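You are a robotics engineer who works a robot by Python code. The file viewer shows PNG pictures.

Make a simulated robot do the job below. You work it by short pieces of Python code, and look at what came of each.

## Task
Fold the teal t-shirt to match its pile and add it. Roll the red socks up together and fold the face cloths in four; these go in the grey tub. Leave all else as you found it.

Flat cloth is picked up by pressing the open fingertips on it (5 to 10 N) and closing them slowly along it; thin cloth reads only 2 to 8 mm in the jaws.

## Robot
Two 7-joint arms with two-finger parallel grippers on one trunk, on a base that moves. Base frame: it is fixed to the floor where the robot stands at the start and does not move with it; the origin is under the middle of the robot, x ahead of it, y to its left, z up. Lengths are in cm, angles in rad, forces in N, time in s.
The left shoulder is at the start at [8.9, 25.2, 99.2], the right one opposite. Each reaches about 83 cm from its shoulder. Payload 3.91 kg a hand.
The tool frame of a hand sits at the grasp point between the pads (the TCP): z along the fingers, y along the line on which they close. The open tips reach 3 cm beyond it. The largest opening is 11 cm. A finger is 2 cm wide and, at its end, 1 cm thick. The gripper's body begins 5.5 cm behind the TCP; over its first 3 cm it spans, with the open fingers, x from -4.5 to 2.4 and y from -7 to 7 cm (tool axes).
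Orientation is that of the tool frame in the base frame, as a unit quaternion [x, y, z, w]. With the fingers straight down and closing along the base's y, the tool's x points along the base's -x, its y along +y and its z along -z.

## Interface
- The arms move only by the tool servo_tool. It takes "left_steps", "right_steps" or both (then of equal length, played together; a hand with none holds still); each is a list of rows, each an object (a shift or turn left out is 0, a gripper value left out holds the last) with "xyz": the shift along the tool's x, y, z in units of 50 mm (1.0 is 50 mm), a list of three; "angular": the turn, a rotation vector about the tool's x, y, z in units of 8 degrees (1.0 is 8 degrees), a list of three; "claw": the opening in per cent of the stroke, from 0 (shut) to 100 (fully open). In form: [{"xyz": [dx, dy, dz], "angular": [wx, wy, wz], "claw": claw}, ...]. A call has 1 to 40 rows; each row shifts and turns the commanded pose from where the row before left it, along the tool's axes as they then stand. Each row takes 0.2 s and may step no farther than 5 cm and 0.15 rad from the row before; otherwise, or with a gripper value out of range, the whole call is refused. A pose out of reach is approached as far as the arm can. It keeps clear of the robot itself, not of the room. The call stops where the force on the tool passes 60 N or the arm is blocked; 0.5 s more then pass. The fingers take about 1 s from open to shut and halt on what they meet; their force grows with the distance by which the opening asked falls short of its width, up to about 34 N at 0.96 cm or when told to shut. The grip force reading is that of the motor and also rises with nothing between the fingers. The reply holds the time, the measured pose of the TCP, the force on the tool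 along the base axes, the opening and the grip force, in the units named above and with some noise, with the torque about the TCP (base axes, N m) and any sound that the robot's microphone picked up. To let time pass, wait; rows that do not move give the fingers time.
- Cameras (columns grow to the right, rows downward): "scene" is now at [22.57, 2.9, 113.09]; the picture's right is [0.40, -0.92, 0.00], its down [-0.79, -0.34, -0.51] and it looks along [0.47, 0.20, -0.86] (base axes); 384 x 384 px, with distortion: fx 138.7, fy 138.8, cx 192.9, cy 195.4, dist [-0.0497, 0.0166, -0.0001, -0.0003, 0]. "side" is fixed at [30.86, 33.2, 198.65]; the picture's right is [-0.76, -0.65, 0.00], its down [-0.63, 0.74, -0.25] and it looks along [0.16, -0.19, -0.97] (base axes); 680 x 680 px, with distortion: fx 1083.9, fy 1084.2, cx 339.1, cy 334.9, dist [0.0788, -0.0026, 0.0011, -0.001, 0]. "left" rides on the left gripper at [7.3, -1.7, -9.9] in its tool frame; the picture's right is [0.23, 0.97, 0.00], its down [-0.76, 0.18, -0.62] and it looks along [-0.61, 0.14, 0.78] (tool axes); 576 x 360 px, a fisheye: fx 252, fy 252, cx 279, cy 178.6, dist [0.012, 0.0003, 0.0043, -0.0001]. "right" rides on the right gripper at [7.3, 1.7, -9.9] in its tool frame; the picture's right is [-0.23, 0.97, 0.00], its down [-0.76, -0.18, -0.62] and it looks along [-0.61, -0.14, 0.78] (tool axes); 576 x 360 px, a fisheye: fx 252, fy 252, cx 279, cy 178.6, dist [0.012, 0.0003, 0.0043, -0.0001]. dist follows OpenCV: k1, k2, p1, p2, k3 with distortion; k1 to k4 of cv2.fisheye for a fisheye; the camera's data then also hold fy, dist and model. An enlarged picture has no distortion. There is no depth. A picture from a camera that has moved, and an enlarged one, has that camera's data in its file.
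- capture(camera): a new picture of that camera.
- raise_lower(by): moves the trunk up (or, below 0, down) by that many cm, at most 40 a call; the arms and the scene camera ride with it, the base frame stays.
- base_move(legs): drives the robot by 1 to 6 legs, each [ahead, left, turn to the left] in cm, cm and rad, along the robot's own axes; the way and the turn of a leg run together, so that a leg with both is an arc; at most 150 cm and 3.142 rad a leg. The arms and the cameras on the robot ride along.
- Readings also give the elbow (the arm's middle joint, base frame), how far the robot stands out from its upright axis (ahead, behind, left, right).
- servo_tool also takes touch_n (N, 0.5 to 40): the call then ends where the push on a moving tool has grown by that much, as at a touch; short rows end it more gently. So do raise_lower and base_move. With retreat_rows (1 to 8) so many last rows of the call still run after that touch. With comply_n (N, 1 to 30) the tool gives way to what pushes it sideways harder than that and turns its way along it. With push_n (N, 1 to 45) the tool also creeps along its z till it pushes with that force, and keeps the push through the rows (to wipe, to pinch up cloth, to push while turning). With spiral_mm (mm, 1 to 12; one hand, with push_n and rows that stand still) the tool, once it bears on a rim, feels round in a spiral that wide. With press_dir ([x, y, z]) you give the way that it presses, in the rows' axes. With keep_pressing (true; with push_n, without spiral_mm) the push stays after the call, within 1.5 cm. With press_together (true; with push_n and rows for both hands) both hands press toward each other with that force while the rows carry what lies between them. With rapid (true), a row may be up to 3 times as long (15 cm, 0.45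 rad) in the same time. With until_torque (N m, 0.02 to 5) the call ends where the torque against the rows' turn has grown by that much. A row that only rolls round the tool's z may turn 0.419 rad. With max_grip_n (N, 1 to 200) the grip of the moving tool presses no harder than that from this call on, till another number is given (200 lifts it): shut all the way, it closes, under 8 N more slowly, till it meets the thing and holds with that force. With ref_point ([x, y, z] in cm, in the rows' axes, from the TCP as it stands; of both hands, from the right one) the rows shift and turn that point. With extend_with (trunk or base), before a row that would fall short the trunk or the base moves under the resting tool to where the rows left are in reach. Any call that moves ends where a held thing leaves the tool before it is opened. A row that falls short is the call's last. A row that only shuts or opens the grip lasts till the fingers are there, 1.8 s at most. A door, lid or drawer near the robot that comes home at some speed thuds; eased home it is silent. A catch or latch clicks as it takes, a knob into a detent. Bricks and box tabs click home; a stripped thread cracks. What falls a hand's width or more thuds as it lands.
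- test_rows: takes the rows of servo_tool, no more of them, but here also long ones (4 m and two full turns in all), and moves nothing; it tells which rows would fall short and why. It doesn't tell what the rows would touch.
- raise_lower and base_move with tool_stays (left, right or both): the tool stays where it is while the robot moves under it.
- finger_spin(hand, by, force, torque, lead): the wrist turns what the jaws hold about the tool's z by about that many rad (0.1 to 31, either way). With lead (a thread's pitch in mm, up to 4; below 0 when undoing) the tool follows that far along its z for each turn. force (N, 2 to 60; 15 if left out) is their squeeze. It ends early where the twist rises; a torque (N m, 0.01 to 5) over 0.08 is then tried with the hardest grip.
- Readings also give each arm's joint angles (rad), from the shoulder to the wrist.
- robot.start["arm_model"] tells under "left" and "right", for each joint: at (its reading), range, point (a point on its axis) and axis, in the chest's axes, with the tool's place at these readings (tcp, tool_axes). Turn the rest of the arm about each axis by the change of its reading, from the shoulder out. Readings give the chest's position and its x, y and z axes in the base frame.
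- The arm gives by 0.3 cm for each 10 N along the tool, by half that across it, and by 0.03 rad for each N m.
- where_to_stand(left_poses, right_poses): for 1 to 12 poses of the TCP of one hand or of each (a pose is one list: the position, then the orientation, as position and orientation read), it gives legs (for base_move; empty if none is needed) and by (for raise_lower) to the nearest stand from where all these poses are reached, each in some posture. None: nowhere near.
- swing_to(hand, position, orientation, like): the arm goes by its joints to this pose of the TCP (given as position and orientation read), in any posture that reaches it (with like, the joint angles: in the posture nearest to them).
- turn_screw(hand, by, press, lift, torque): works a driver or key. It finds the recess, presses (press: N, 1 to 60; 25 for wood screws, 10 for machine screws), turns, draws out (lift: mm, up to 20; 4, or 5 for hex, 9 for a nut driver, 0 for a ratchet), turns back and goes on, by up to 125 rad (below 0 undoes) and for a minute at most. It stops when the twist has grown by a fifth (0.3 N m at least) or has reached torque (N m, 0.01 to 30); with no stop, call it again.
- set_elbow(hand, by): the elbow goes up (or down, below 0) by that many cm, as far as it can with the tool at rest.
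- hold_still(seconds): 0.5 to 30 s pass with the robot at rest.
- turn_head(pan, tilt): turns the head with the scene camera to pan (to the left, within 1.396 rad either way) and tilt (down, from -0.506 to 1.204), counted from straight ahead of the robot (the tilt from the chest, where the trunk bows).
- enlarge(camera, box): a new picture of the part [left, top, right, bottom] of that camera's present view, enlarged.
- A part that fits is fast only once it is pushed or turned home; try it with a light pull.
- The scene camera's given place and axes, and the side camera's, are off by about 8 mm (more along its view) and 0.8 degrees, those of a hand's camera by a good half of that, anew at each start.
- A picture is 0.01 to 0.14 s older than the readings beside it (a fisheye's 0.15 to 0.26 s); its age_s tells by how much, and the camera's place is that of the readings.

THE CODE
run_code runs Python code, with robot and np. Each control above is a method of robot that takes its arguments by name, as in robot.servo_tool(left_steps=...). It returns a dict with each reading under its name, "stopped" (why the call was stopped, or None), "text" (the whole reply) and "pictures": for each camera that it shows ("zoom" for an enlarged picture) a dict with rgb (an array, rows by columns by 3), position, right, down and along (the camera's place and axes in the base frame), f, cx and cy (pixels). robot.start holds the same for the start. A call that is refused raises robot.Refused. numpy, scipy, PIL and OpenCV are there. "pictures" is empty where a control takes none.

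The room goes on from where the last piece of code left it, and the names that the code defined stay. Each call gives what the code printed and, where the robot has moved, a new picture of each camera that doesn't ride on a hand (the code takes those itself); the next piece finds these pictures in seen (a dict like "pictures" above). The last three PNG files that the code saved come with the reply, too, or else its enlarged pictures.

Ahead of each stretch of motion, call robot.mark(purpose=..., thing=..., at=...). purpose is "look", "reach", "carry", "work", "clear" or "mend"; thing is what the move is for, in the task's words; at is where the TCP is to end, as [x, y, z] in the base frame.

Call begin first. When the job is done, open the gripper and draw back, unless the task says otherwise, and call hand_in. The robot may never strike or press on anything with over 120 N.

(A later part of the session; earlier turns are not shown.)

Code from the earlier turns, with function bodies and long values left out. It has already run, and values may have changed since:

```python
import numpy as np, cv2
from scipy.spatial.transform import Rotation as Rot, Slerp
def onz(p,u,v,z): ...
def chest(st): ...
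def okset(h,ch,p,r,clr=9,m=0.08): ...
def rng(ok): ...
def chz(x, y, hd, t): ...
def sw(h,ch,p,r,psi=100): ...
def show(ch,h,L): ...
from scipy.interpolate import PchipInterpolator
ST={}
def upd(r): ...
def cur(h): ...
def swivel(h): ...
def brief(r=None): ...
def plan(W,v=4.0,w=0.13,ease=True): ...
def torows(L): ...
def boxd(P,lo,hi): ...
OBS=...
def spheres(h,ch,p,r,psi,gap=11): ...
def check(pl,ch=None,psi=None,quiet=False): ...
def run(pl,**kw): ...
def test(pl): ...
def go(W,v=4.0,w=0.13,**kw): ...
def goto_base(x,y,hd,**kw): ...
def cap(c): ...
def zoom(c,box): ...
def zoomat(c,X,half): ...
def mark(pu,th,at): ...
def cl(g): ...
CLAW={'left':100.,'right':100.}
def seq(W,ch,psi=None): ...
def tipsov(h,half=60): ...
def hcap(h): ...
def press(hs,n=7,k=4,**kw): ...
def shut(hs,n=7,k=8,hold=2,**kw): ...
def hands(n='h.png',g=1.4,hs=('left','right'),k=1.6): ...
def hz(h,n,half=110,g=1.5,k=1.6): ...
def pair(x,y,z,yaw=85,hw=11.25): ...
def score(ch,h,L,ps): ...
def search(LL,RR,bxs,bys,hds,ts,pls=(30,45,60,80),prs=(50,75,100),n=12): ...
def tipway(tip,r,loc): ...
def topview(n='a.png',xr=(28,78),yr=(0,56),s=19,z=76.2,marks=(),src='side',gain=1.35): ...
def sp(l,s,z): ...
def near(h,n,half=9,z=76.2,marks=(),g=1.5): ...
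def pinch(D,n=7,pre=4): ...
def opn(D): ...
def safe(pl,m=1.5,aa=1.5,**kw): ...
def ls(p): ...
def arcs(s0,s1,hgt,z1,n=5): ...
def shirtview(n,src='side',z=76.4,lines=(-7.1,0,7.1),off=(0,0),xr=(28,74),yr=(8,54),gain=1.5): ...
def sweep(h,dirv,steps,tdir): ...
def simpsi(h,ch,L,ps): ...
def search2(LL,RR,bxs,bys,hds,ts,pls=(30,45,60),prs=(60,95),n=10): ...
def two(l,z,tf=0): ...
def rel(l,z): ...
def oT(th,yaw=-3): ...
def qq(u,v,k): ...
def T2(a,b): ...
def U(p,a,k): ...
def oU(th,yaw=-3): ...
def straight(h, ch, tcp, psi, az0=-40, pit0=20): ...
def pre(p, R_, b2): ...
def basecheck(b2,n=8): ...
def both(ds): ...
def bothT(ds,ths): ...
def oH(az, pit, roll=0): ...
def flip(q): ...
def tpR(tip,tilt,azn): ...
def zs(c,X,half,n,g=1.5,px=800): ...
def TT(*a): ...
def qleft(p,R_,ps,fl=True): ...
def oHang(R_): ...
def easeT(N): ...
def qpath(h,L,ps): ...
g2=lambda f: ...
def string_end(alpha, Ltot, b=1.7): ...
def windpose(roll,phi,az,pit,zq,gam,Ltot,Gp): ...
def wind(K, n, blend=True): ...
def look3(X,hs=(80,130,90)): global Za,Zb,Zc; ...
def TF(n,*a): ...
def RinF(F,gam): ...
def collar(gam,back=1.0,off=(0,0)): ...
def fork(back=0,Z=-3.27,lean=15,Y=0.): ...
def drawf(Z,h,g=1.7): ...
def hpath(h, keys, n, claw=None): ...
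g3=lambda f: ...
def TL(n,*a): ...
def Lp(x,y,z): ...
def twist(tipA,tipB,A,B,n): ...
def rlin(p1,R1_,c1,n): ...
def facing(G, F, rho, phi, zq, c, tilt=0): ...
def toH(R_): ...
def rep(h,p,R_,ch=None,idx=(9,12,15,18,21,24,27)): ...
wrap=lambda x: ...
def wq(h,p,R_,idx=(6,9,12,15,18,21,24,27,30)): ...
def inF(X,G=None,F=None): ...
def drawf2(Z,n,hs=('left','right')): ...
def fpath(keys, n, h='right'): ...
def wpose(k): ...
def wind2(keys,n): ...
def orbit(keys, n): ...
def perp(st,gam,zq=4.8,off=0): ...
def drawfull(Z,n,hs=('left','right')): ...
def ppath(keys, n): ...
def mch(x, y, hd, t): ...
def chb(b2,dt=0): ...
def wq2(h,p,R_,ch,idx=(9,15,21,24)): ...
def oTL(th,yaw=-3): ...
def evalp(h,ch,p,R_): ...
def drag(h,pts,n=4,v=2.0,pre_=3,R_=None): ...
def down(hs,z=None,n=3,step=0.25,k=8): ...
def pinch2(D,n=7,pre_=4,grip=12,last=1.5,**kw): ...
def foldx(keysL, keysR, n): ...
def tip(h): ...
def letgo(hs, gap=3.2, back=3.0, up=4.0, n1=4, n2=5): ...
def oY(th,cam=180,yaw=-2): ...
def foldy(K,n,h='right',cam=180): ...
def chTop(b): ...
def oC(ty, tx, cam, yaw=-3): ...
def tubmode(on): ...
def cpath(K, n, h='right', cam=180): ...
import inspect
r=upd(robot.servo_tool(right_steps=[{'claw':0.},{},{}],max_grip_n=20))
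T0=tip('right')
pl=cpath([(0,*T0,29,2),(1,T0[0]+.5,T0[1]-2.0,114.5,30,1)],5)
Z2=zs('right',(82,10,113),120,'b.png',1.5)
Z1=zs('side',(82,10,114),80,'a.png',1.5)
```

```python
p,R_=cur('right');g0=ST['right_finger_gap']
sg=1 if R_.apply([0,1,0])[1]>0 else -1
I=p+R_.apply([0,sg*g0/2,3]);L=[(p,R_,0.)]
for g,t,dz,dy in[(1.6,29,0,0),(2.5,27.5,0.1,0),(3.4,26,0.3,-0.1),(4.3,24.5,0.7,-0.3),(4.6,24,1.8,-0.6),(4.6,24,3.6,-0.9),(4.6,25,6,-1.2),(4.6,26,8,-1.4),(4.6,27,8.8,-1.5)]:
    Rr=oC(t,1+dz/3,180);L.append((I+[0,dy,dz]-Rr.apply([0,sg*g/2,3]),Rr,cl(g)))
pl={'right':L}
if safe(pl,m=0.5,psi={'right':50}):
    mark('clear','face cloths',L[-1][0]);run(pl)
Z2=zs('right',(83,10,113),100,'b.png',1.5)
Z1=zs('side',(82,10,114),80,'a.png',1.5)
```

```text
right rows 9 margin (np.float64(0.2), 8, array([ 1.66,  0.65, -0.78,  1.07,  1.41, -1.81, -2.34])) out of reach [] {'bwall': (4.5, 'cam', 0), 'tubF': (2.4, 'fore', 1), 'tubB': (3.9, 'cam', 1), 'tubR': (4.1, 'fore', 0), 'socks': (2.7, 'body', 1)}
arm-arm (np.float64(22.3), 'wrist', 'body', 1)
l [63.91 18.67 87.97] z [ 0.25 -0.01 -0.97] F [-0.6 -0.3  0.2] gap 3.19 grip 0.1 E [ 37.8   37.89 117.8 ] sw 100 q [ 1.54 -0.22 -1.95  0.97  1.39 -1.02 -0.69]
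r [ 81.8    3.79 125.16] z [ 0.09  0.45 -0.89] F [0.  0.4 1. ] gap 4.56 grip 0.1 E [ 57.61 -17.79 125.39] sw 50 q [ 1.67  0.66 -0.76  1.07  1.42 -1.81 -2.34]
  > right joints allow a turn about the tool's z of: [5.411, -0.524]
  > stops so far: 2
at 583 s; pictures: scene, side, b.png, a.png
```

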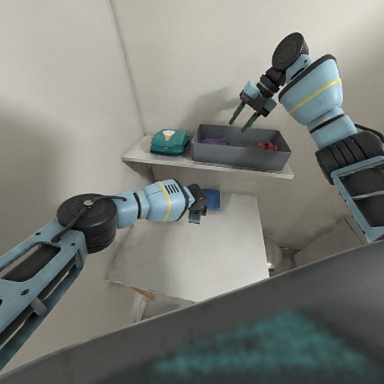

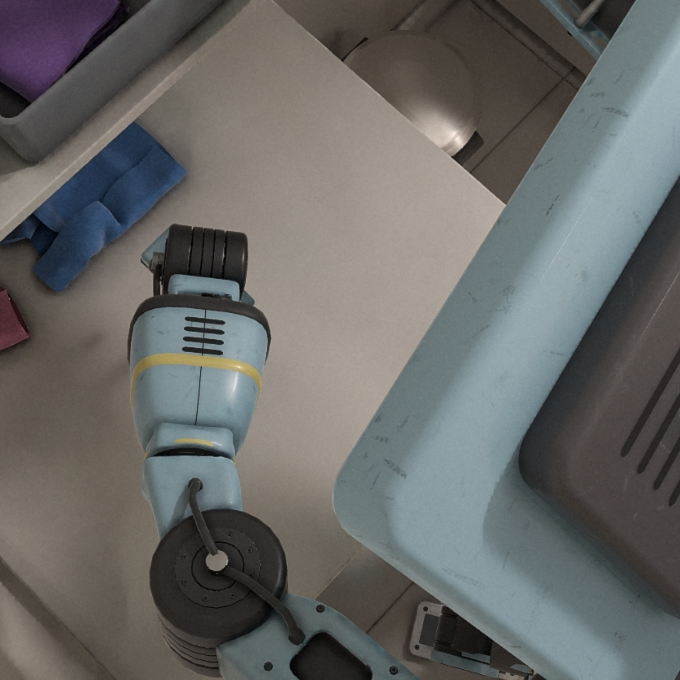

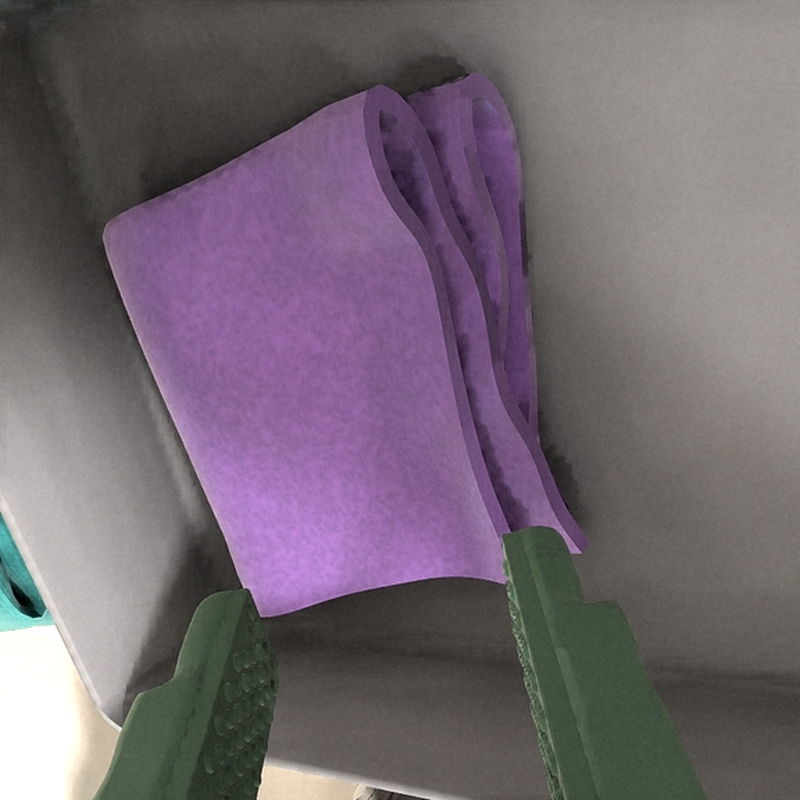

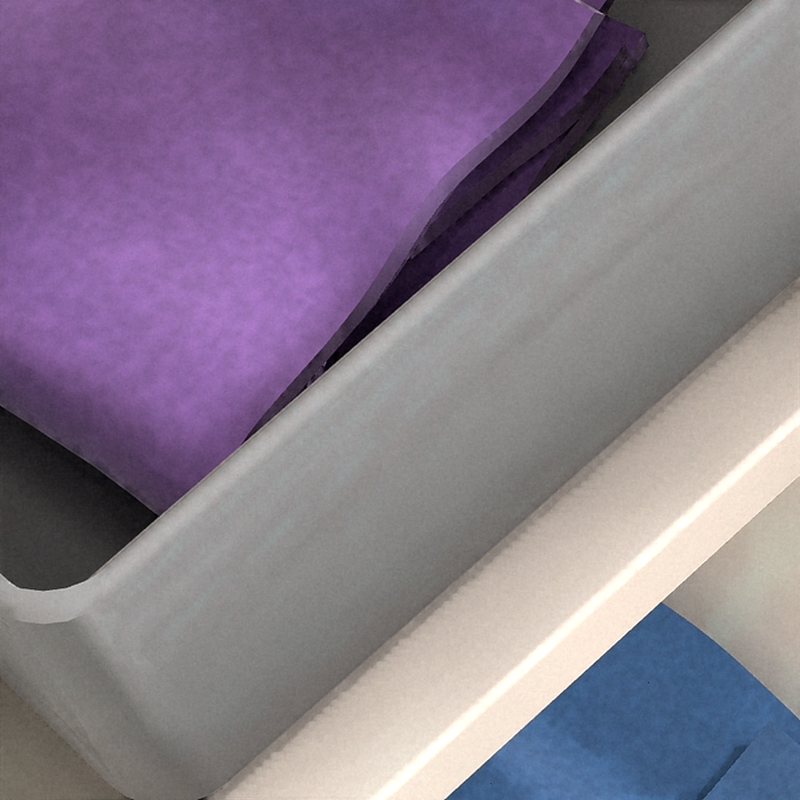

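```python
Z1=zs('side',(84,17,77),105,'a.png',1.6)
Z2=zs('left',(84,20,77),150,'b.png',1.5)
hands('h.png',hs=('left',))
```

```text
at 583 s; pictures: a.png, b.png, h.png
```

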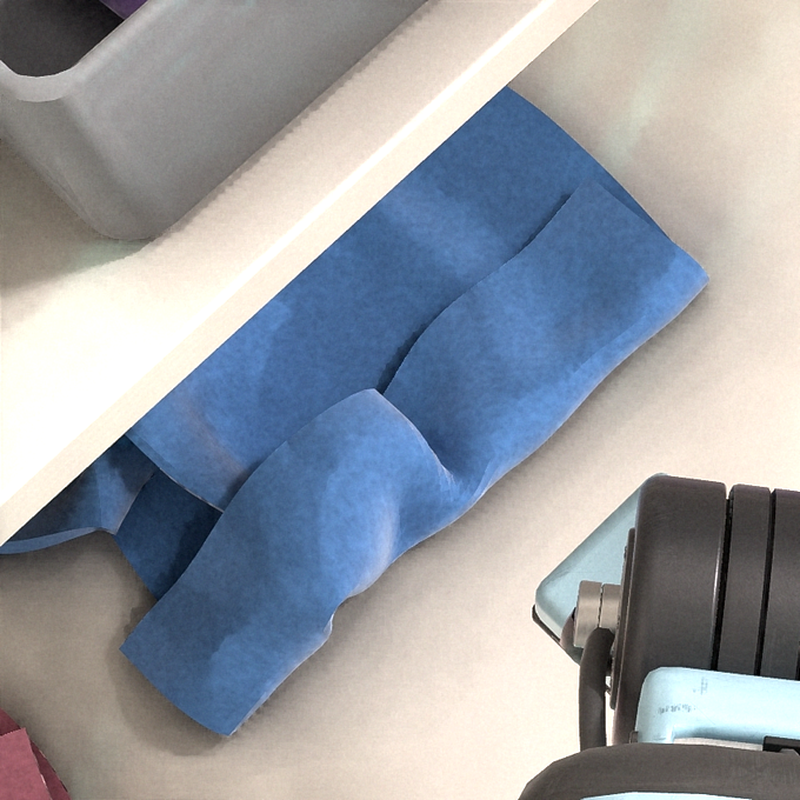

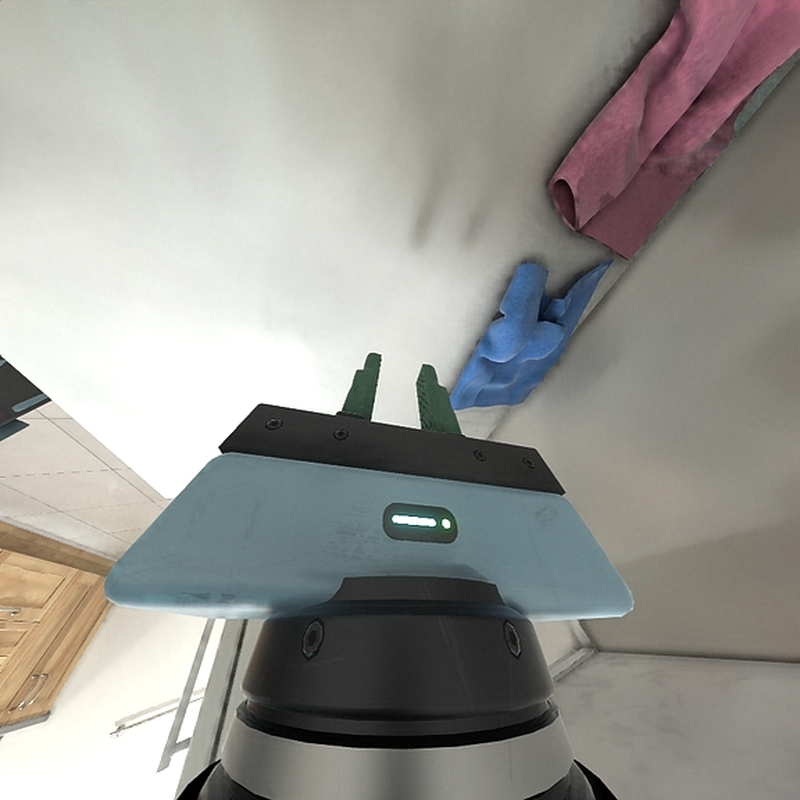

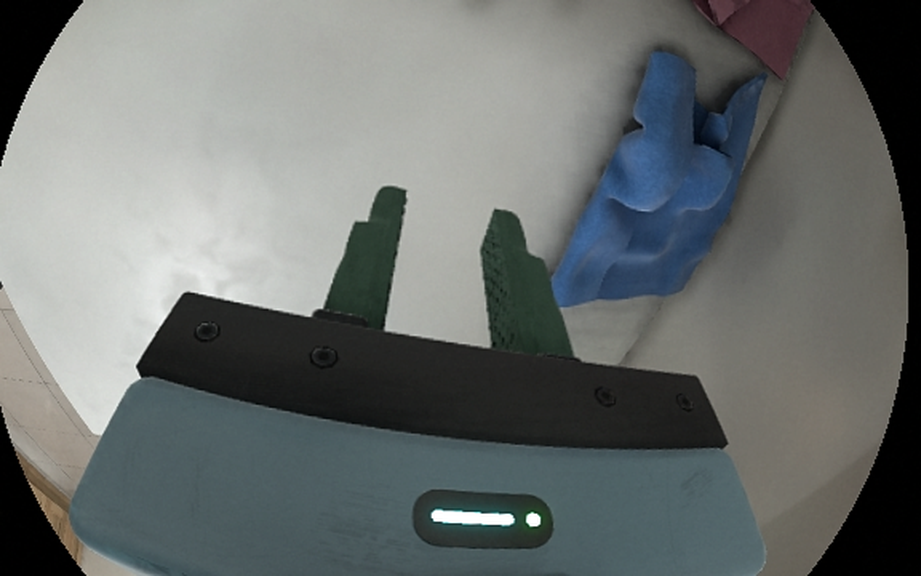

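```python
Z2=zs('left',(86,20,77),70,'b.png',1.8)
Z3=zs('left',(86,40,77),90,'c.png',1.8)
Z4=zs('side',(82,40,77),110,'d.png',1.6)
```

```text
at 583 s; pictures: b.png, c.png, d.png
```

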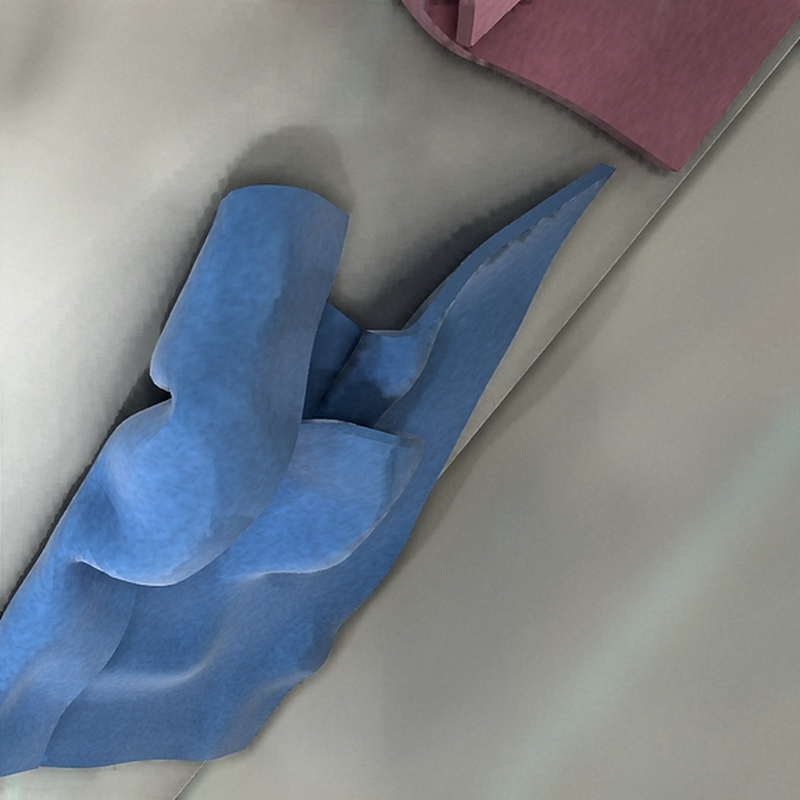

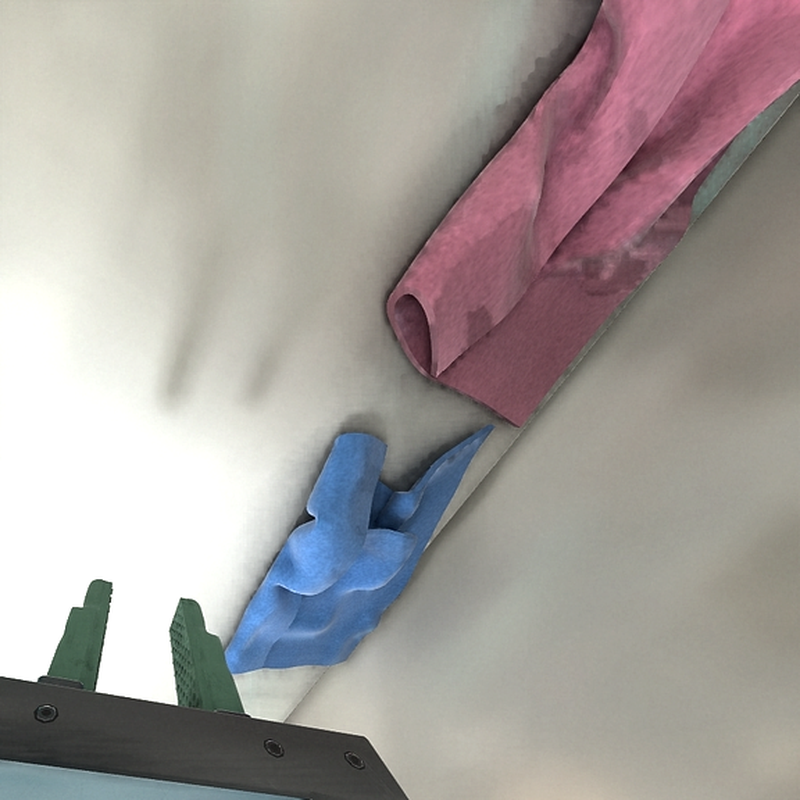

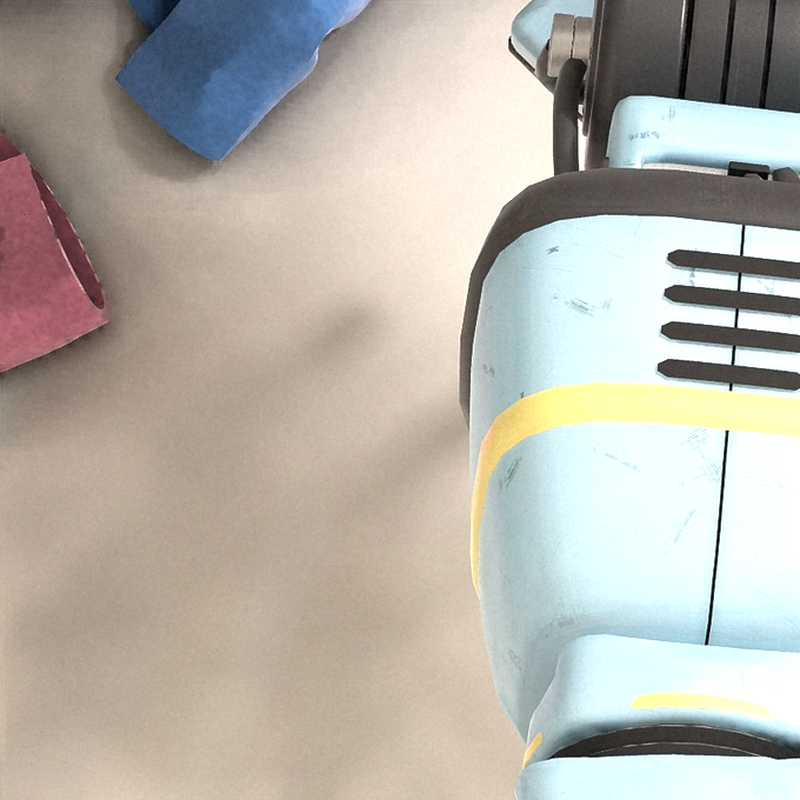

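```python
for nm,a,b in[('ridge peak',(375,390),(178,585)),('ridge root',(455,487),(76,560)),('flap NL corner',(122,648),(349,214)),('tube L end',(232,737),(224,196)),('notch',(333,610),(172,398)),('pleat under flap',(222,510),(302,421)),('edge kink',(105,530),(366,331))]:
    print(nm,end=' ');TT((Z1,a),(Z2,b))
for nm,uv,z in[('NR corner',(590,180),76.8),('tube R',(708,280),77),('valley',(385,392),76.8)]: print(nm,onz(Z1,uv[0]/Z1['k'],uv[1]/Z1['k'],z).round(1))
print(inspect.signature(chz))
print(chest(ST)[0], ST['robot x, y, heading'])
```

```text
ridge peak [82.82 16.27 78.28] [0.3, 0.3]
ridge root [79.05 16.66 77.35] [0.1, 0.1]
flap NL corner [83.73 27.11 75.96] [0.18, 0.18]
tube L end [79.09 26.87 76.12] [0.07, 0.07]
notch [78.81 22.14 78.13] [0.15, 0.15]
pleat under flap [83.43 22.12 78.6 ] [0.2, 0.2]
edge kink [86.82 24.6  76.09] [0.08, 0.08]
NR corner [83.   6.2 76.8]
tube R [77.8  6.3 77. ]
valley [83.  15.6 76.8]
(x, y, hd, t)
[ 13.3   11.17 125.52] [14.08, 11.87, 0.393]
at 583 s; pictures: none, as the robot has not moved
```

```python
tubmode(False)
print(basecheck((7.5,4,3)))
print(chz(7.5,4,3,0)[0] if True else '')
import dis
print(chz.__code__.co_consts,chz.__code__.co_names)
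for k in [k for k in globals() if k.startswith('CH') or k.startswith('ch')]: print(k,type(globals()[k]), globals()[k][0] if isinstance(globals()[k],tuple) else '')
```

```text
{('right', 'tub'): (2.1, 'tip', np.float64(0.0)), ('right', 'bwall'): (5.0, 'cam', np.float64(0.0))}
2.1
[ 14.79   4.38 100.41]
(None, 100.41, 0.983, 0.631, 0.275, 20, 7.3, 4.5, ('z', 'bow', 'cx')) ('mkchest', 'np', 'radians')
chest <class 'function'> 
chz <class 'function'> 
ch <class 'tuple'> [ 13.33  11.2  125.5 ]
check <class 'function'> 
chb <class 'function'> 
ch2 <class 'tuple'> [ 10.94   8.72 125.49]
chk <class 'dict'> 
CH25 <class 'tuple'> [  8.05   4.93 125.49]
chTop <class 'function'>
at 583 s; pictures: none, as the robot has not moved
```

```python
for b in[(7.5,4,3),(10,4,3)]:
  for t in(12.5,9):
    c_=chz(*b,t);print(b,t,c_[0].round(1))
    for th in(25,30,35,40):
        R_=oU(th);P=np.array([82,16.6,77.2])-R_.apply([0,0,3]);print('  ',th,evalp('left',c_,P,R_))
c_=chz(7.5,4,3,12.5)
for th in(30,35):
    R_=oU(th);wq2('left',(np.array([82,16.6,77.2])-R_.apply([0,0,3])).round(1),R_,c_,idx=(12,15,18,21,24))
print(oU(35).as_matrix().round(2),oTL(0).as_matrix().round(2),oT(0).as_matrix().round(2))
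```

```text
(7.5, 4, 3) 12.5 [ 12.    4.2 112.7]
   25 d63 Ey28 30..135
   30 d61 Ey31 30..135
   35 d60 Ey33 30..135
   40 d59 Ey35 30..135
(7.5, 4, 3) 9 [ 12.8   4.3 109.3]
   25 d61 Ey31 30..135
   30 d60 Ey33 30..135
   35 d58 Ey35 30..135
   40 d57 Ey36 30..135
(10, 4, 3) 12.5 [ 14.5   4.2 112.7]
   25 d60 Ey33 30..135
   30 d59 Ey34 30..135
   35 d58 Ey36 30..135
   40 d57 Ey37 30..135
(10, 4, 3) 9 [ 15.3   4.3 109.3]
   25 d59 Ey34 30..135
   30 d57 Ey36 30..135
   35 d56 Ey37 30..135
   40 d55 Ey38 30..135
left [80.5 16.7 79.8] maxEy 32.0
   psi 60 [ 1.61  0.07 -1.13  0.74  0.73 -1.06 -2.58] E [43. 31. 99.] {'shelf': 5.9, 'tub': 9.4, 'lwall': 18.2, 'table': 7.1}
   psi 75 [ 1.7   0.1  -1.38  0.74  0.93 -0.99 -2.5 ] E [ 44.  31. 102.] {'shelf': 5.9, 'tub': 9.4, 'lwall': 17.4, 'table': 7.1}
   psi 90 [ 1.79  0.1  -1.64  0.74  1.13 -0.91 -2.44] E [ 45.  32. 104.] {'shelf': 5.9, 'tub': 9.4, 'lwall': 17.2, 'table': 7.1}
   psi 105 [ 1.88  0.09 -1.89  0.74  1.35 -0.81 -2.4 ] E [ 45.  31. 106.] {'shelf': 5.9, 'tub': 9.4, 'lwall': 17.6, 'table': 7.1}
   psi 120 [ 1.96  0.05 -2.14  0.74  1.58 -0.72 -2.38] E [ 46.  30. 108.] {'shelf': 5.9, 'tub': 9.4, 'lwall': 18.5, 'table': 7.1}
left [80.3 16.7 79.7] maxEy 34.0
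   psi 60 [ 1.57  0.12 -1.13  0.87  0.63 -1.03 -2.49] E [43. 33. 98.] {'shelf': 7.2, 'tub': 10.8, 'lwall': 16.5, 'table': 6.5}
   psi 75 [ 1.67  0.16 -1.39  0.87  0.81 -0.95 -2.38] E [ 44.  33. 100.] {'shelf': 7.2, 'tub': 10.8, 'lwall': 15.5, 'table': 6.5}
   psi 90 [ 1.77  0.16 -1.64  0.87  0.99 -0.86 -2.29] E [ 44.  34. 103.] {'shelf': 7.2, 'tub': 10.8, 'lwall': 15.3, 'table': 6.5}
   psi 105 [ 1.88  0.14 -1.9   0.87  1.17 -0.76 -2.22] E [ 45.  33. 106.] {'shelf': 7.2, 'tub': 10.8, 'lwall': 15.8, 'table': 6.5}
   psi 120 [ 1.97  0.1  -2.15  0.87  1.37 -0.65 -2.17] E [ 46.  32. 108.] {'shelf': 7.2, 'tub': 10.8, 'lwall': 16.9, 'table': 6.5}
[[ 0.82 -0.05  0.57]
 [-0.04 -1.   -0.03]
 [ 0.57  0.   -0.82]] [[ 0.05  1.    0.  ]
 [ 1.   -0.05  0.  ]
 [ 0.    0.   -1.  ]] [[-0.05 -1.    0.  ]
 [-1.    0.05  0.  ]
 [-0.    0.   -1.  ]]
at 583 s; pictures: none, as the robot has not moved
```

```python
mark('reach','face cloths',(80.6,16.7,80))
r=goto_base(7.5,4,3,tool_stays='left')
p,R_=cur('right')
S=spheres('right',chest(ST),p,R_,swivel('right'))[0];P=np.array([s[1] for s in S]+[tip('right')]);rd=np.array([s[2] for s in S]+[3.])
mn=min(float((boxd(P-[0,0,d],*OBS[k])-rd).min()) for d in range(0,14) for k in('shelf','tub'));print('clearance when lowering',mn)
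if not r['stopped'] and mn>1.5:
    r=upd(robot.raise_lower(by=-13,tool_stays='left'));brief(r)
```

```text
l [63.87 19.04 87.95] z [ 0.25 -0.01 -0.97] F [-0.3  0.   0. ] gap 3.19 grip 0.0 E [ 38.7   38.31 119.6 ] sw 105 q [ 1.6   0.31 -1.96  1.21  1.38 -0.96 -0.64]
r [ 69.   -25.9  125.11] z [ 0.23  0.4  -0.89] F [0.  0.2 1.1] gap 4.56 grip 0.1 E [ 39.1  -38.41 125.4 ] sw 50 q [ 1.67  0.66 -0.76  1.07  1.42 -1.81 -2.34]
  > stops so far: 2
base [7.75, 3.6, 0.062]
clearance when lowering 3.0337831301573557
l [63.79 19.04 88.05] z [ 0.25 -0.02 -0.97] F [-0.4  0.1  0.1] gap 3.19 grip 0.1 E [ 42.49  44.6  112.61] sw 100 q [ 2.15  0.5  -1.81  1.67  1.39 -1.24 -0.46]
r [ 69.01 -25.9  112.17] z [ 0.23  0.4  -0.89] F [-0.1  0.4  0.9] gap 4.56 grip 0.1 E [ 43.62 -39.4  107.2 ] sw 40 q [ 1.83  0.68 -0.47  1.37  1.35 -2.   -2.19]
  > stops so far: 2
at 589 s; pictures: scene, side
```

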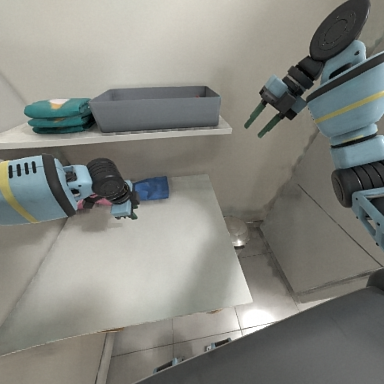

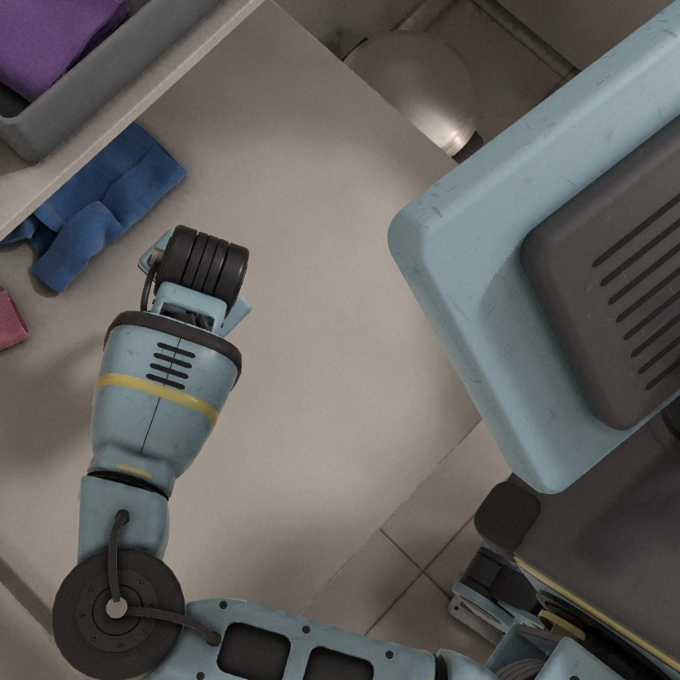

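```python
R_=oU(28);P=np.array([80.6,16.8,81.5])-R_.apply([0,0,3])
pl=plan({'left':[((70,18,86),None if False else Slerp([0,1],Rot.concatenate([cur('left')[1],R_]))(0.6),cl(4.5)),(P,R_,cl(5))],
         'right':[((65,-26,105),Slerp([0,1],Rot.concatenate([cur('right')[1],oT(10)]))(0.5),cl(4)),((62,-24,96),oT(10),cl(3.3))]},v=3.5,w=0.125)
if safe(pl):
    mark('reach','face cloths',P);run(pl)
    Z2=zs('left',(83,17,77),130,'b.png',1.5)
    Z1=zs('side',(82,17,77),105,'a.png',1.6)
```

```text
left rows 14 margin (np.float64(0.59), 14, array([ 2.  ,  0.19, -1.79,  0.96,  1.28, -0.97, -2.33])) out of reach [] {'shelf': (1.5, 'wrist', 14), 'tub': (5.3, 'wrist', 14), 'lwall': (4.3, 'elbow', 0)}
right rows 14 margin (np.float64(-0.19), 14, array([ 1.36,  0.62, -0.39,  1.87,  0.91, -2.19, -0.86])) out of reach [] {'shelf': (4.0, 'body', 12)}
arm-arm (np.float64(31.3), 'wrist', 'body', 14)
NOT SAFE
at 589 s; pictures: scene, side
```

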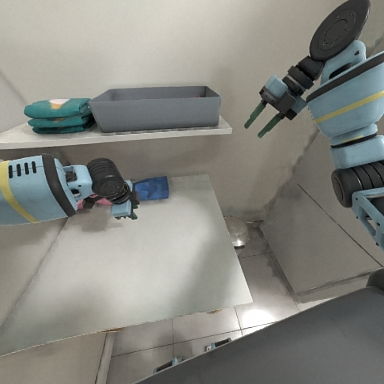

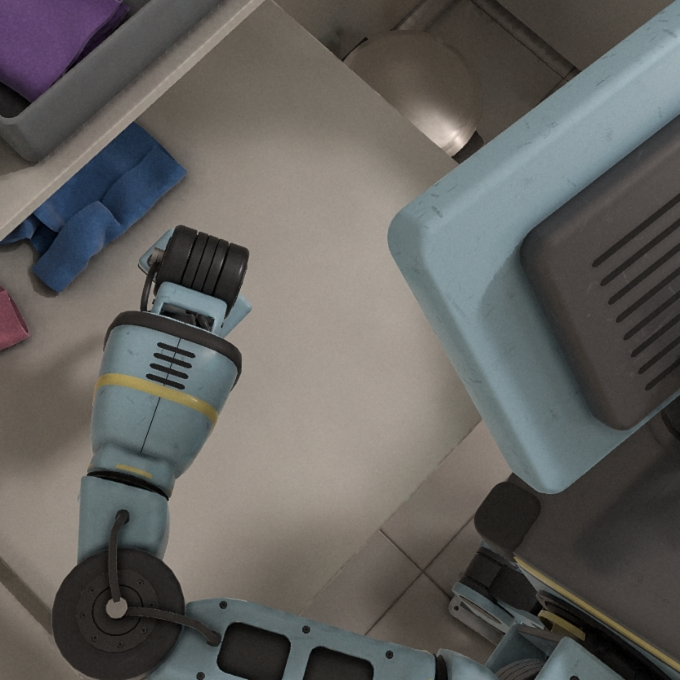

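```python
R_=oU(33);P=np.array([80.6,16.8,80.3])-R_.apply([0,0,3])
sl=lambda a,b,f: Slerp([0,1],Rot.concatenate([a,b]))(f)
pl=plan({'left':[((70,18,85),sl(cur('left')[1],R_,0.65),cl(4.5)),(P,R_,cl(5))],
         'right':[((65,-26,103),sl(cur('right')[1],oT(28),0.6),cl(4)),((63,-23,92),oT(28),cl(3.3))]},v=3.5,w=0.125)
if safe(pl):
    mark('reach','face cloths',P);run(pl)
    Z2=zs('left',(83,17,77),130,'b.png',1.5)
    Z1=zs('side',(82,17,77),105,'a.png',1.6)
```

```text
left rows 14 margin (np.float64(0.63), 14, array([ 1.97,  0.23, -1.8 ,  1.05,  1.13, -0.9 , -2.2 ])) out of reach [] {'shelf': (4.1, 'wrist', 14), 'lwall': (4.3, 'elbow', 0)}
right rows 14 margin (np.float64(0.03), 0, array([ 1.85,  0.71, -0.51,  1.37,  1.38, -1.98, -2.18])) out of reach [] {'shelf': (5.6, 'body', 11)}
arm-arm (np.float64(30.2), 'wrist', 'body', 14)
l [78.98 16.93 82.72] z [ 0.54 -0.02 -0.84] F [-0.9  0.1 -0.1] gap 4.91 grip 0.0 E [ 45.69  35.09 109.09] sw 110 q [ 2.05  0.2  -1.97  1.05  1.25 -0.83 -2.15]
r [ 62.99 -22.97  91.97] z [ 0.47 -0.02 -0.88] F [0.  0.2 0.9] gap 3.35 grip 0.0 E [ 35.6 -45.2  98.9] sw 65 q [ 1.38  0.93 -0.78  2.06  0.88 -1.65 -0.62]
  > left joints allow a turn about the tool's z of: [0.873, -6.109]
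  > right joints allow a turn about the tool's z of: [4.014, -2.443]
  > stops so far: 2
at 592 s; pictures: scene, side, b.png, a.png
```

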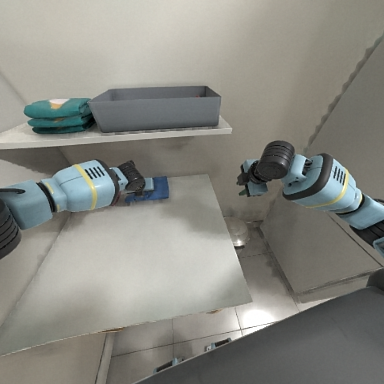

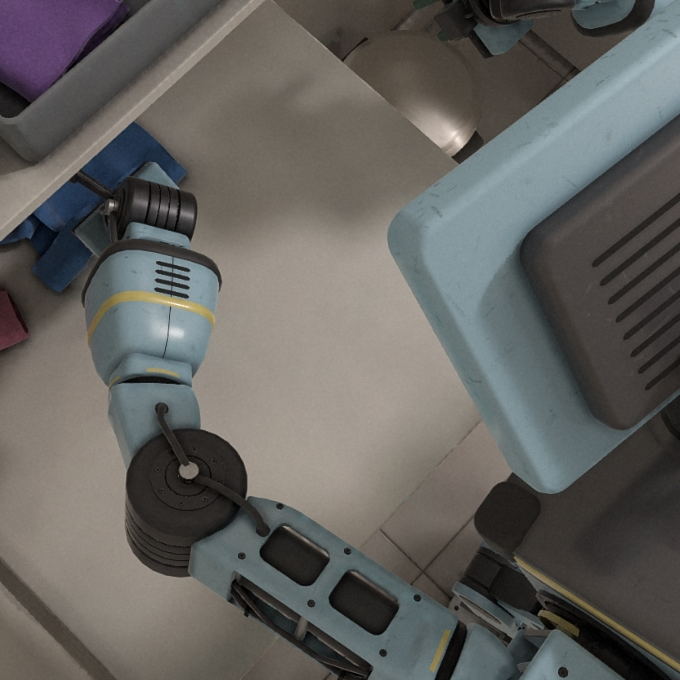

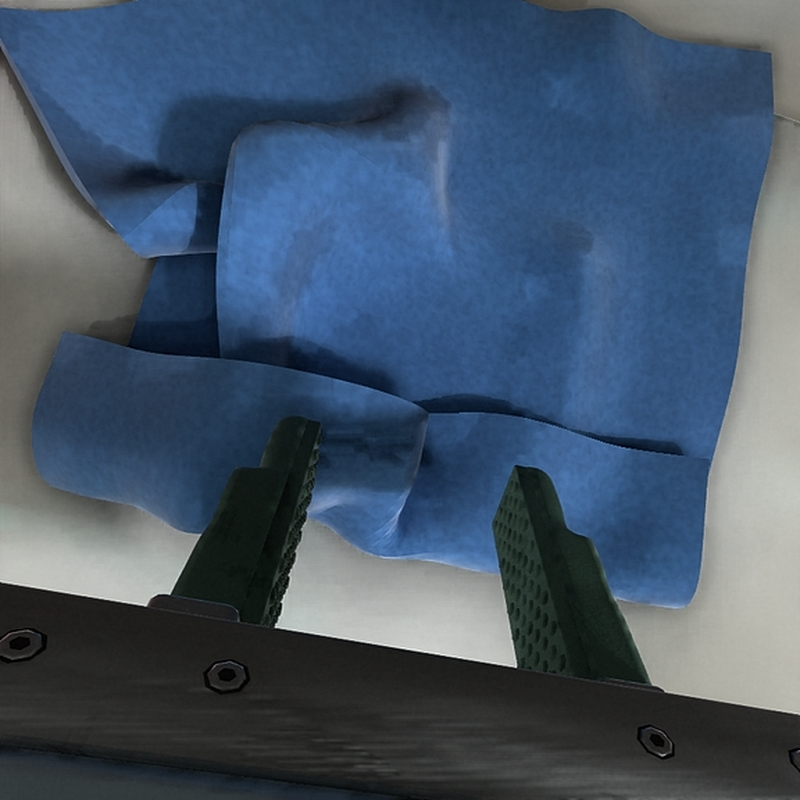

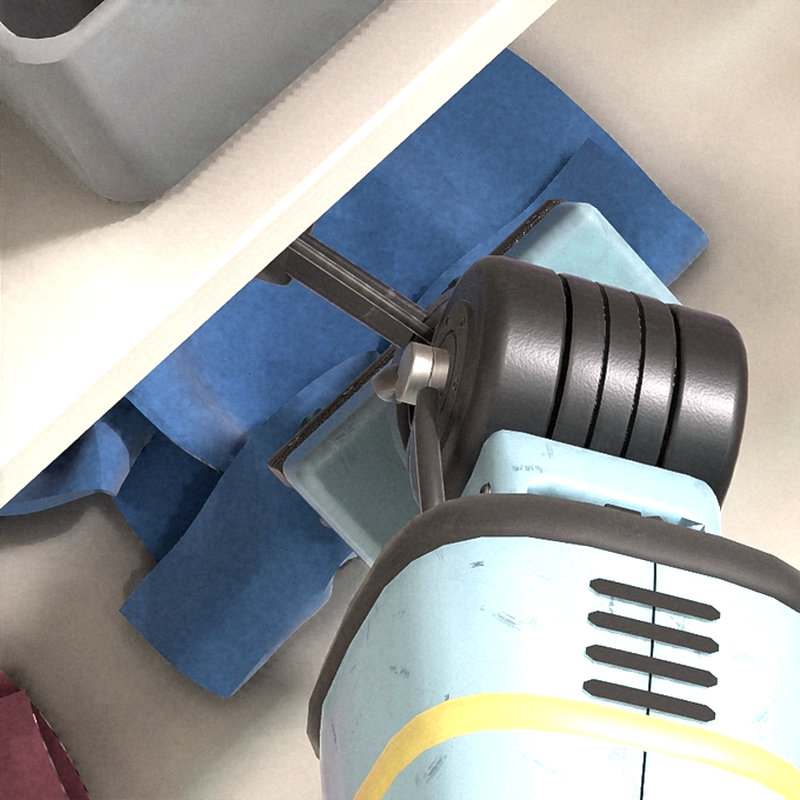

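```python
k=Z2['k']
for nm,uv,z in[('peak',(428,412),78.3),('edge19',(320,375),78.7),('valley edge',(470,413),77.2),('root',(385,552),77.3)]: print(nm,onz(Z2,uv[0]/k,uv[1]/k,z).round(1))
R_=oU(33);T=np.array([81.9,16.1,77.25]);P=T-R_.apply([0,0,3])
pl=plan({'left':[(P+[-0.3,0.1,1.3],R_,cl(4.0)),(P,R_,cl(4.0))]},v=[1.2,0.6])
mark('reach','face cloths',P);run(pl,touch_n=4)
print(tip('left'))
Z2=zs('left',(82.5,16.5,77),100,'b.png',1.8)
```

```text
peak [82.8 16.3 78.3]
edge19 [83.2 19.5 78.7]
valley edge [83.2 14.9 77.2]
root [78.6 16.9 77.3]
l [80.26 16.19 79.77] z [ 0.54 -0.03 -0.84] F [-0.6  0.5  1.3] gap 4.02 grip 0.1 E [ 45.8   32.6  106.39] sw 110 q [ 1.97  0.12 -1.95  0.88  1.26 -0.78 -2.24]
r [ 63.   -22.96  91.98] z [ 0.47 -0.02 -0.88] F [-0.2  0.2  1. ] gap 3.35 grip 0.1 E [ 35.6 -45.2  98.9] sw 65 q [ 1.39  0.93 -0.78  2.06  0.88 -1.65 -0.62]
  > left joints allow a turn about the tool's z of: [0.698, -6.109]
  > stops so far: 2
[81.89 16.11 77.25]
at 595 s; pictures: scene, side, b.png
```

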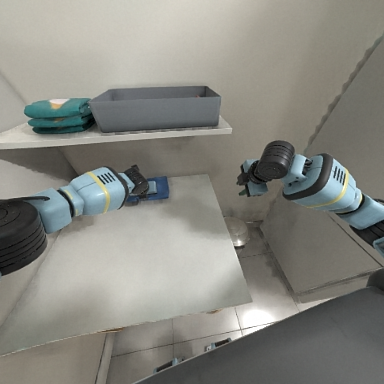

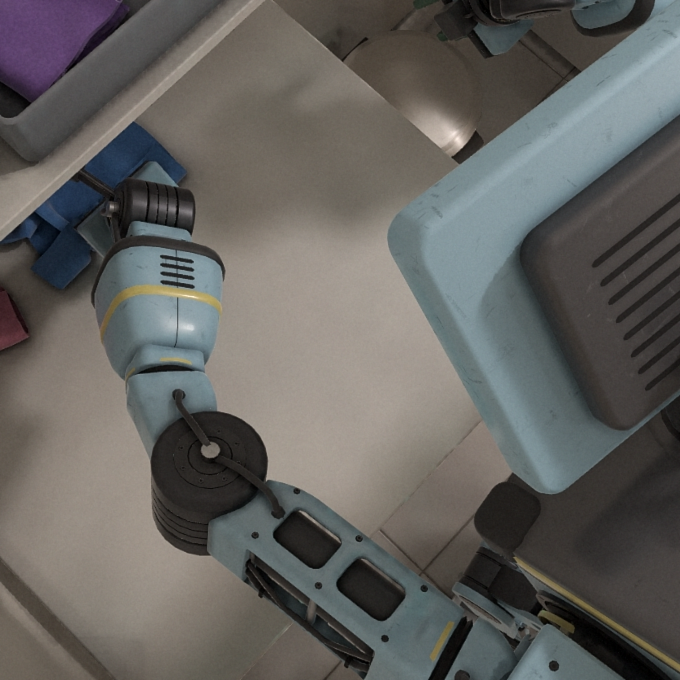

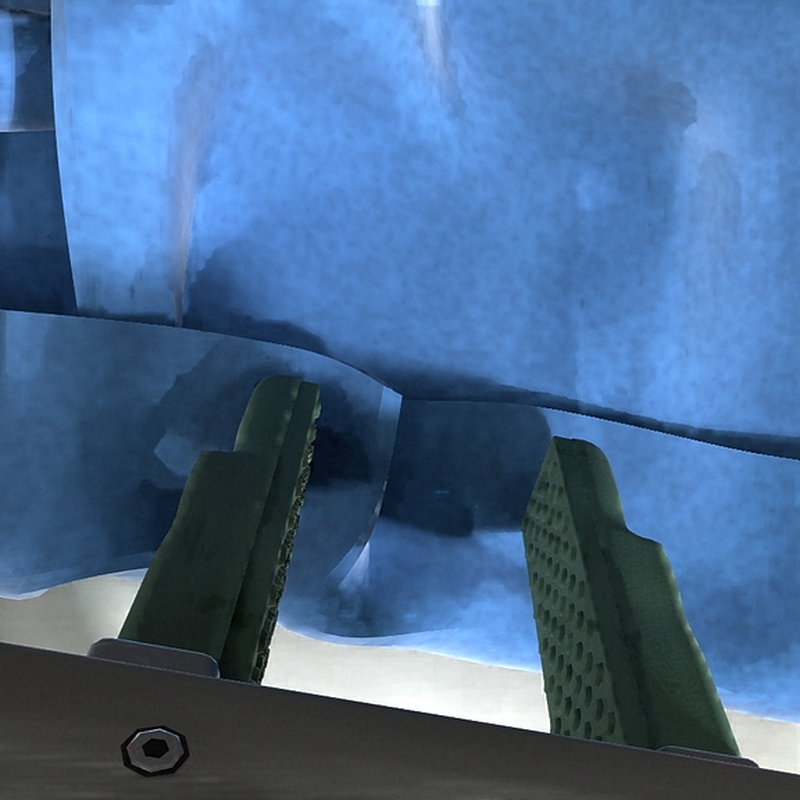

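```python
p,R_=cur('left')
L=[(p,R_,CLAW['left'])]
for g,dy in[(3.4,0.2),(2.8,0.4),(2.2,0.6),(1.6,0.8)]: L.append((p+[0,dy,-0.05],R_,cl(g)))
L+=[(p+[0,1.0,-0.05],R_,0.)]*4
mark('work','face cloths',L[-1][0]);run({'left':L},max_grip_n=24)
p,R_=cur('left')
if ST['left_finger_gap']>0.2:
    pl=plan({'left':[(p+[-1.5,0,2.2],oU(35),None),(p+[-5,-0.3,4.0],oU(40),None)]},v=1.3,w=0.08)
    if safe(pl): mark('work','face cloths',pl['left'][-1][0]);run(pl)
Z2=zs('left',(81,16.5,78),150,'b.png',1.8)
Z3=zs('right',(83,17,78),70,'c.png',1.8)
```

```text
l [80.26 17.23 79.73] z [ 0.55 -0.03 -0.84] F [-0.5 -0.1  0.9] gap 0.7 grip 24.8 E [ 45.69  33.4  106.8 ] sw 110 q [ 1.99  0.15 -1.99  0.91  1.29 -0.75 -2.24]
r [ 62.99 -22.97  91.94] z [ 0.47 -0.02 -0.88] F [0.  0.  1.1] gap 3.35 grip 0.0 E [ 35.6 -45.2  98.9] sw 65 q [ 1.39  0.93 -0.78  2.06  0.88 -1.65 -0.62]
  > left joints allow a turn about the tool's z of: [0.698, -6.109]
  > stops so far: 2
left rows 7 margin (np.float64(0.55), 0, array([ 1.98,  0.15, -1.98,  0.91,  1.28, -0.76, -2.24])) out of reach [] {'shelf': (5.6, 'wrist', 3)}
arm-arm (np.float64(30.0), 'wrist', 'body', 7)
l [75.29 16.93 83.69] z [ 0.64 -0.03 -0.77] F [-0.6  0.  -0.3] gap 0.7 grip 25.1 E [ 44.88  38.89 111.21] sw 115 q [ 2.13  0.31 -2.05  1.38  0.95 -0.81 -1.77]
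r [ 63.   -22.96  91.96] z [ 0.47 -0.02 -0.88] F [0.  0.3 1.2] gap 3.35 grip 0.0 E [ 35.6  -45.21  98.79] sw 65 q [ 1.39  0.93 -0.78  2.06  0.89 -1.65 -0.62]
  > left joints allow a turn about the tool's z of: [1.571, -6.109]
  > stops so far: 2
at 598 s; pictures: scene, side, b.png, c.png
```

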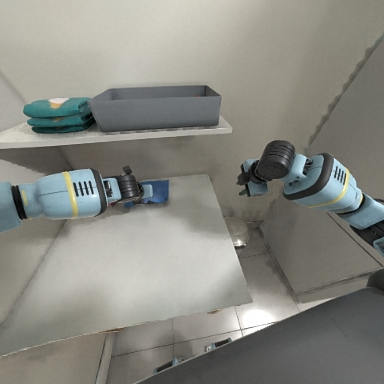

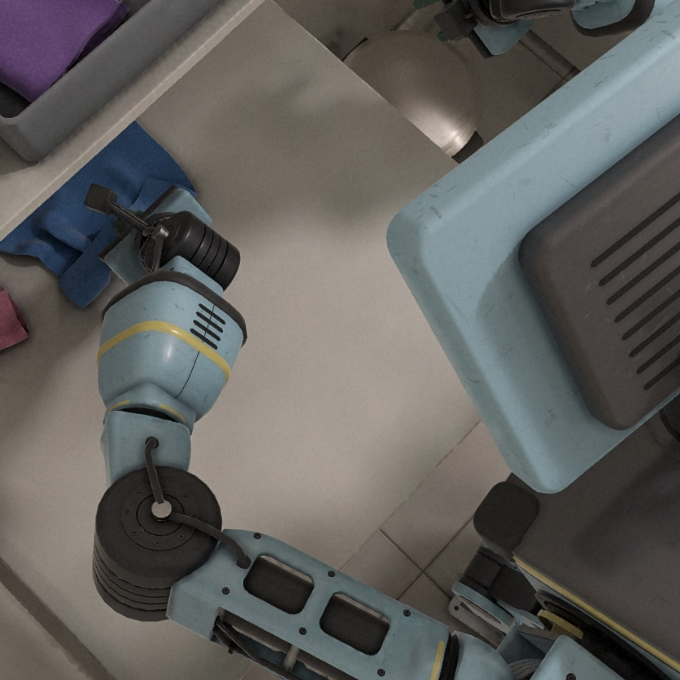

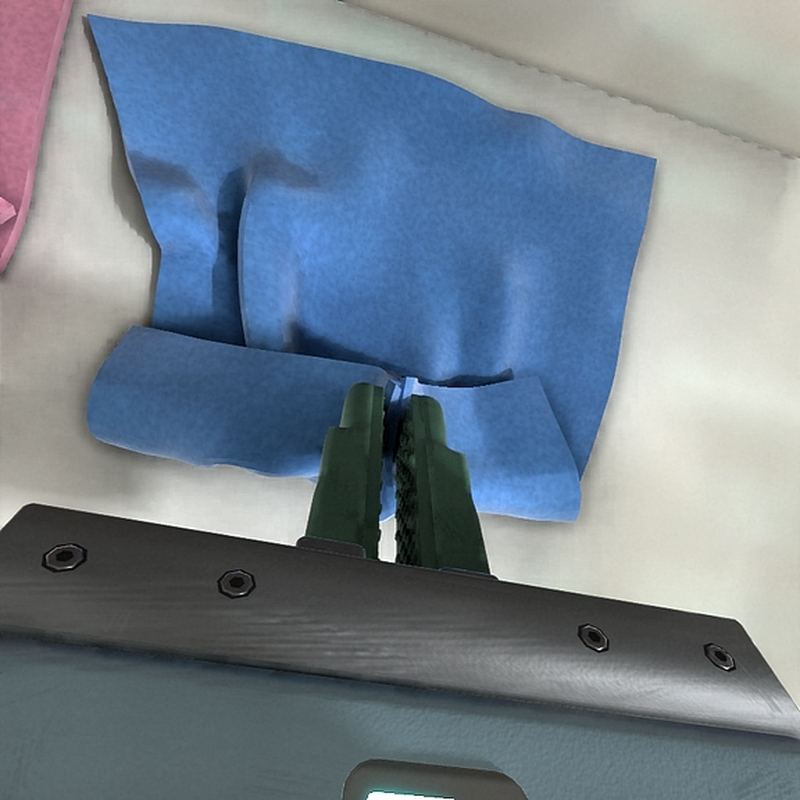

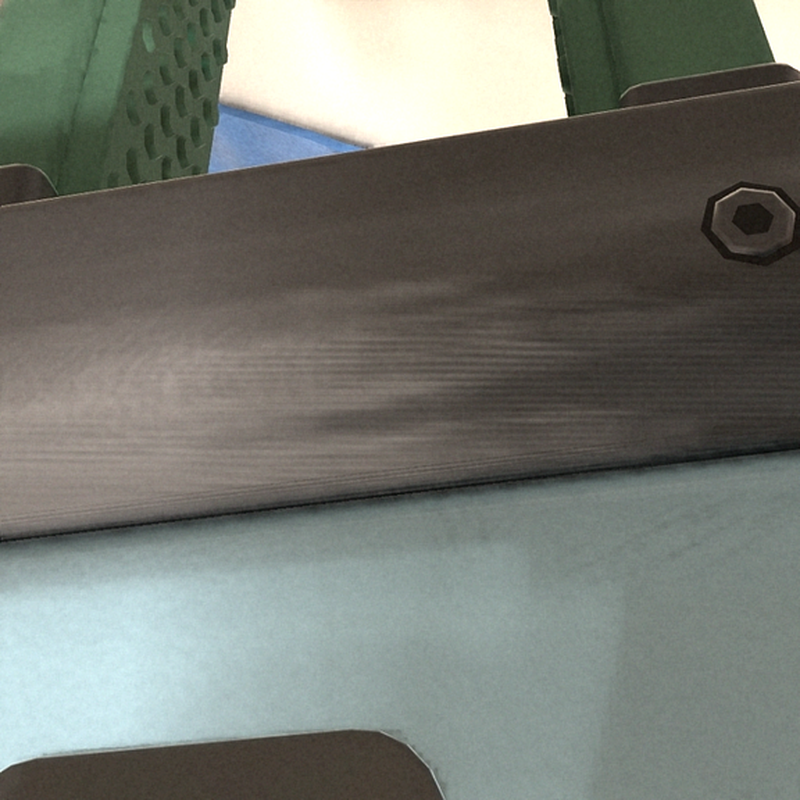

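```python
def upath(K,n,h='left'):
    # keys: fraction, tip xyz, tilt, yaw
    fs=easeT(n);A=PchipInterpolator([k[0] for k in K],np.array([k[1:] for k in K],float))(fs)
    L=[(a[:3]-oU(a[3],a[4]).apply([0,0,3]),oU(a[3],a[4]),CLAW[h]) for a in A];p,R_=cur(h);dp=p-L[0][0];dR=(R_*L[0][1].inv()).as_rotvec()
    L=[(a+dp*(1-f),Rot.from_rotvec(dR*(1-f))*b,c) for (a,b,c),f in zip(L,fs)]
    print(h,'start off',dp.round(1),'max step',round(max((x[1].inv()*y[1]).magnitude() for x,y in zip(L[:-1],L[1:])),3),round(max(np.linalg.norm(x[0]-y[0]) for x,y in zip(L[:-1],L[1:])),1));return {h:L}
T0=tip('left');print(T0)
pl=upath([(0,*T0,40,-3),(.45,72.5,14.5,86.5,54,-3),(1,68,7,90,66,-3)],12)
print(qpath('left',pl['left'],115)[::2].round(2))
ok=safe(pl)
```

```text
[77.21 16.83 81.38]
left start off [0. 0. 0.] max step 0.054 1.7
[[  2.14   0.3   -2.08   1.38   0.96  -0.8   -1.75  44.93  38.58 111.66]
 [  2.18   0.34  -2.09   1.53   0.79  -0.86  -1.58  44.49  39.86 112.7 ]
 [  2.21   0.36  -2.1    1.67   0.62  -0.95  -1.41  44.19  40.54 113.62]
 [  2.22   0.36  -2.11   1.78   0.5   -1.05  -1.29  44.2   40.37 114.1 ]
 [  2.23   0.32  -2.11   1.85   0.41  -1.16  -1.2   44.58  39.19 114.31]
 [  2.23   0.25  -2.1    1.88   0.37  -1.27  -1.14  45.18  37.   114.3 ]
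 [  2.22   0.18  -2.1    1.88   0.35  -1.35  -1.1   45.65  34.82 114.13]]
left rows 12 margin (np.float64(0.46), 8, array([ 2.23,  0.32, -2.11,  1.85,  0.41, -1.16, -1.2 ])) out of reach [] {}
arm-arm (np.float64(18.5), 'body', 'body', 12)
at 598 s; pictures: scene, side
```

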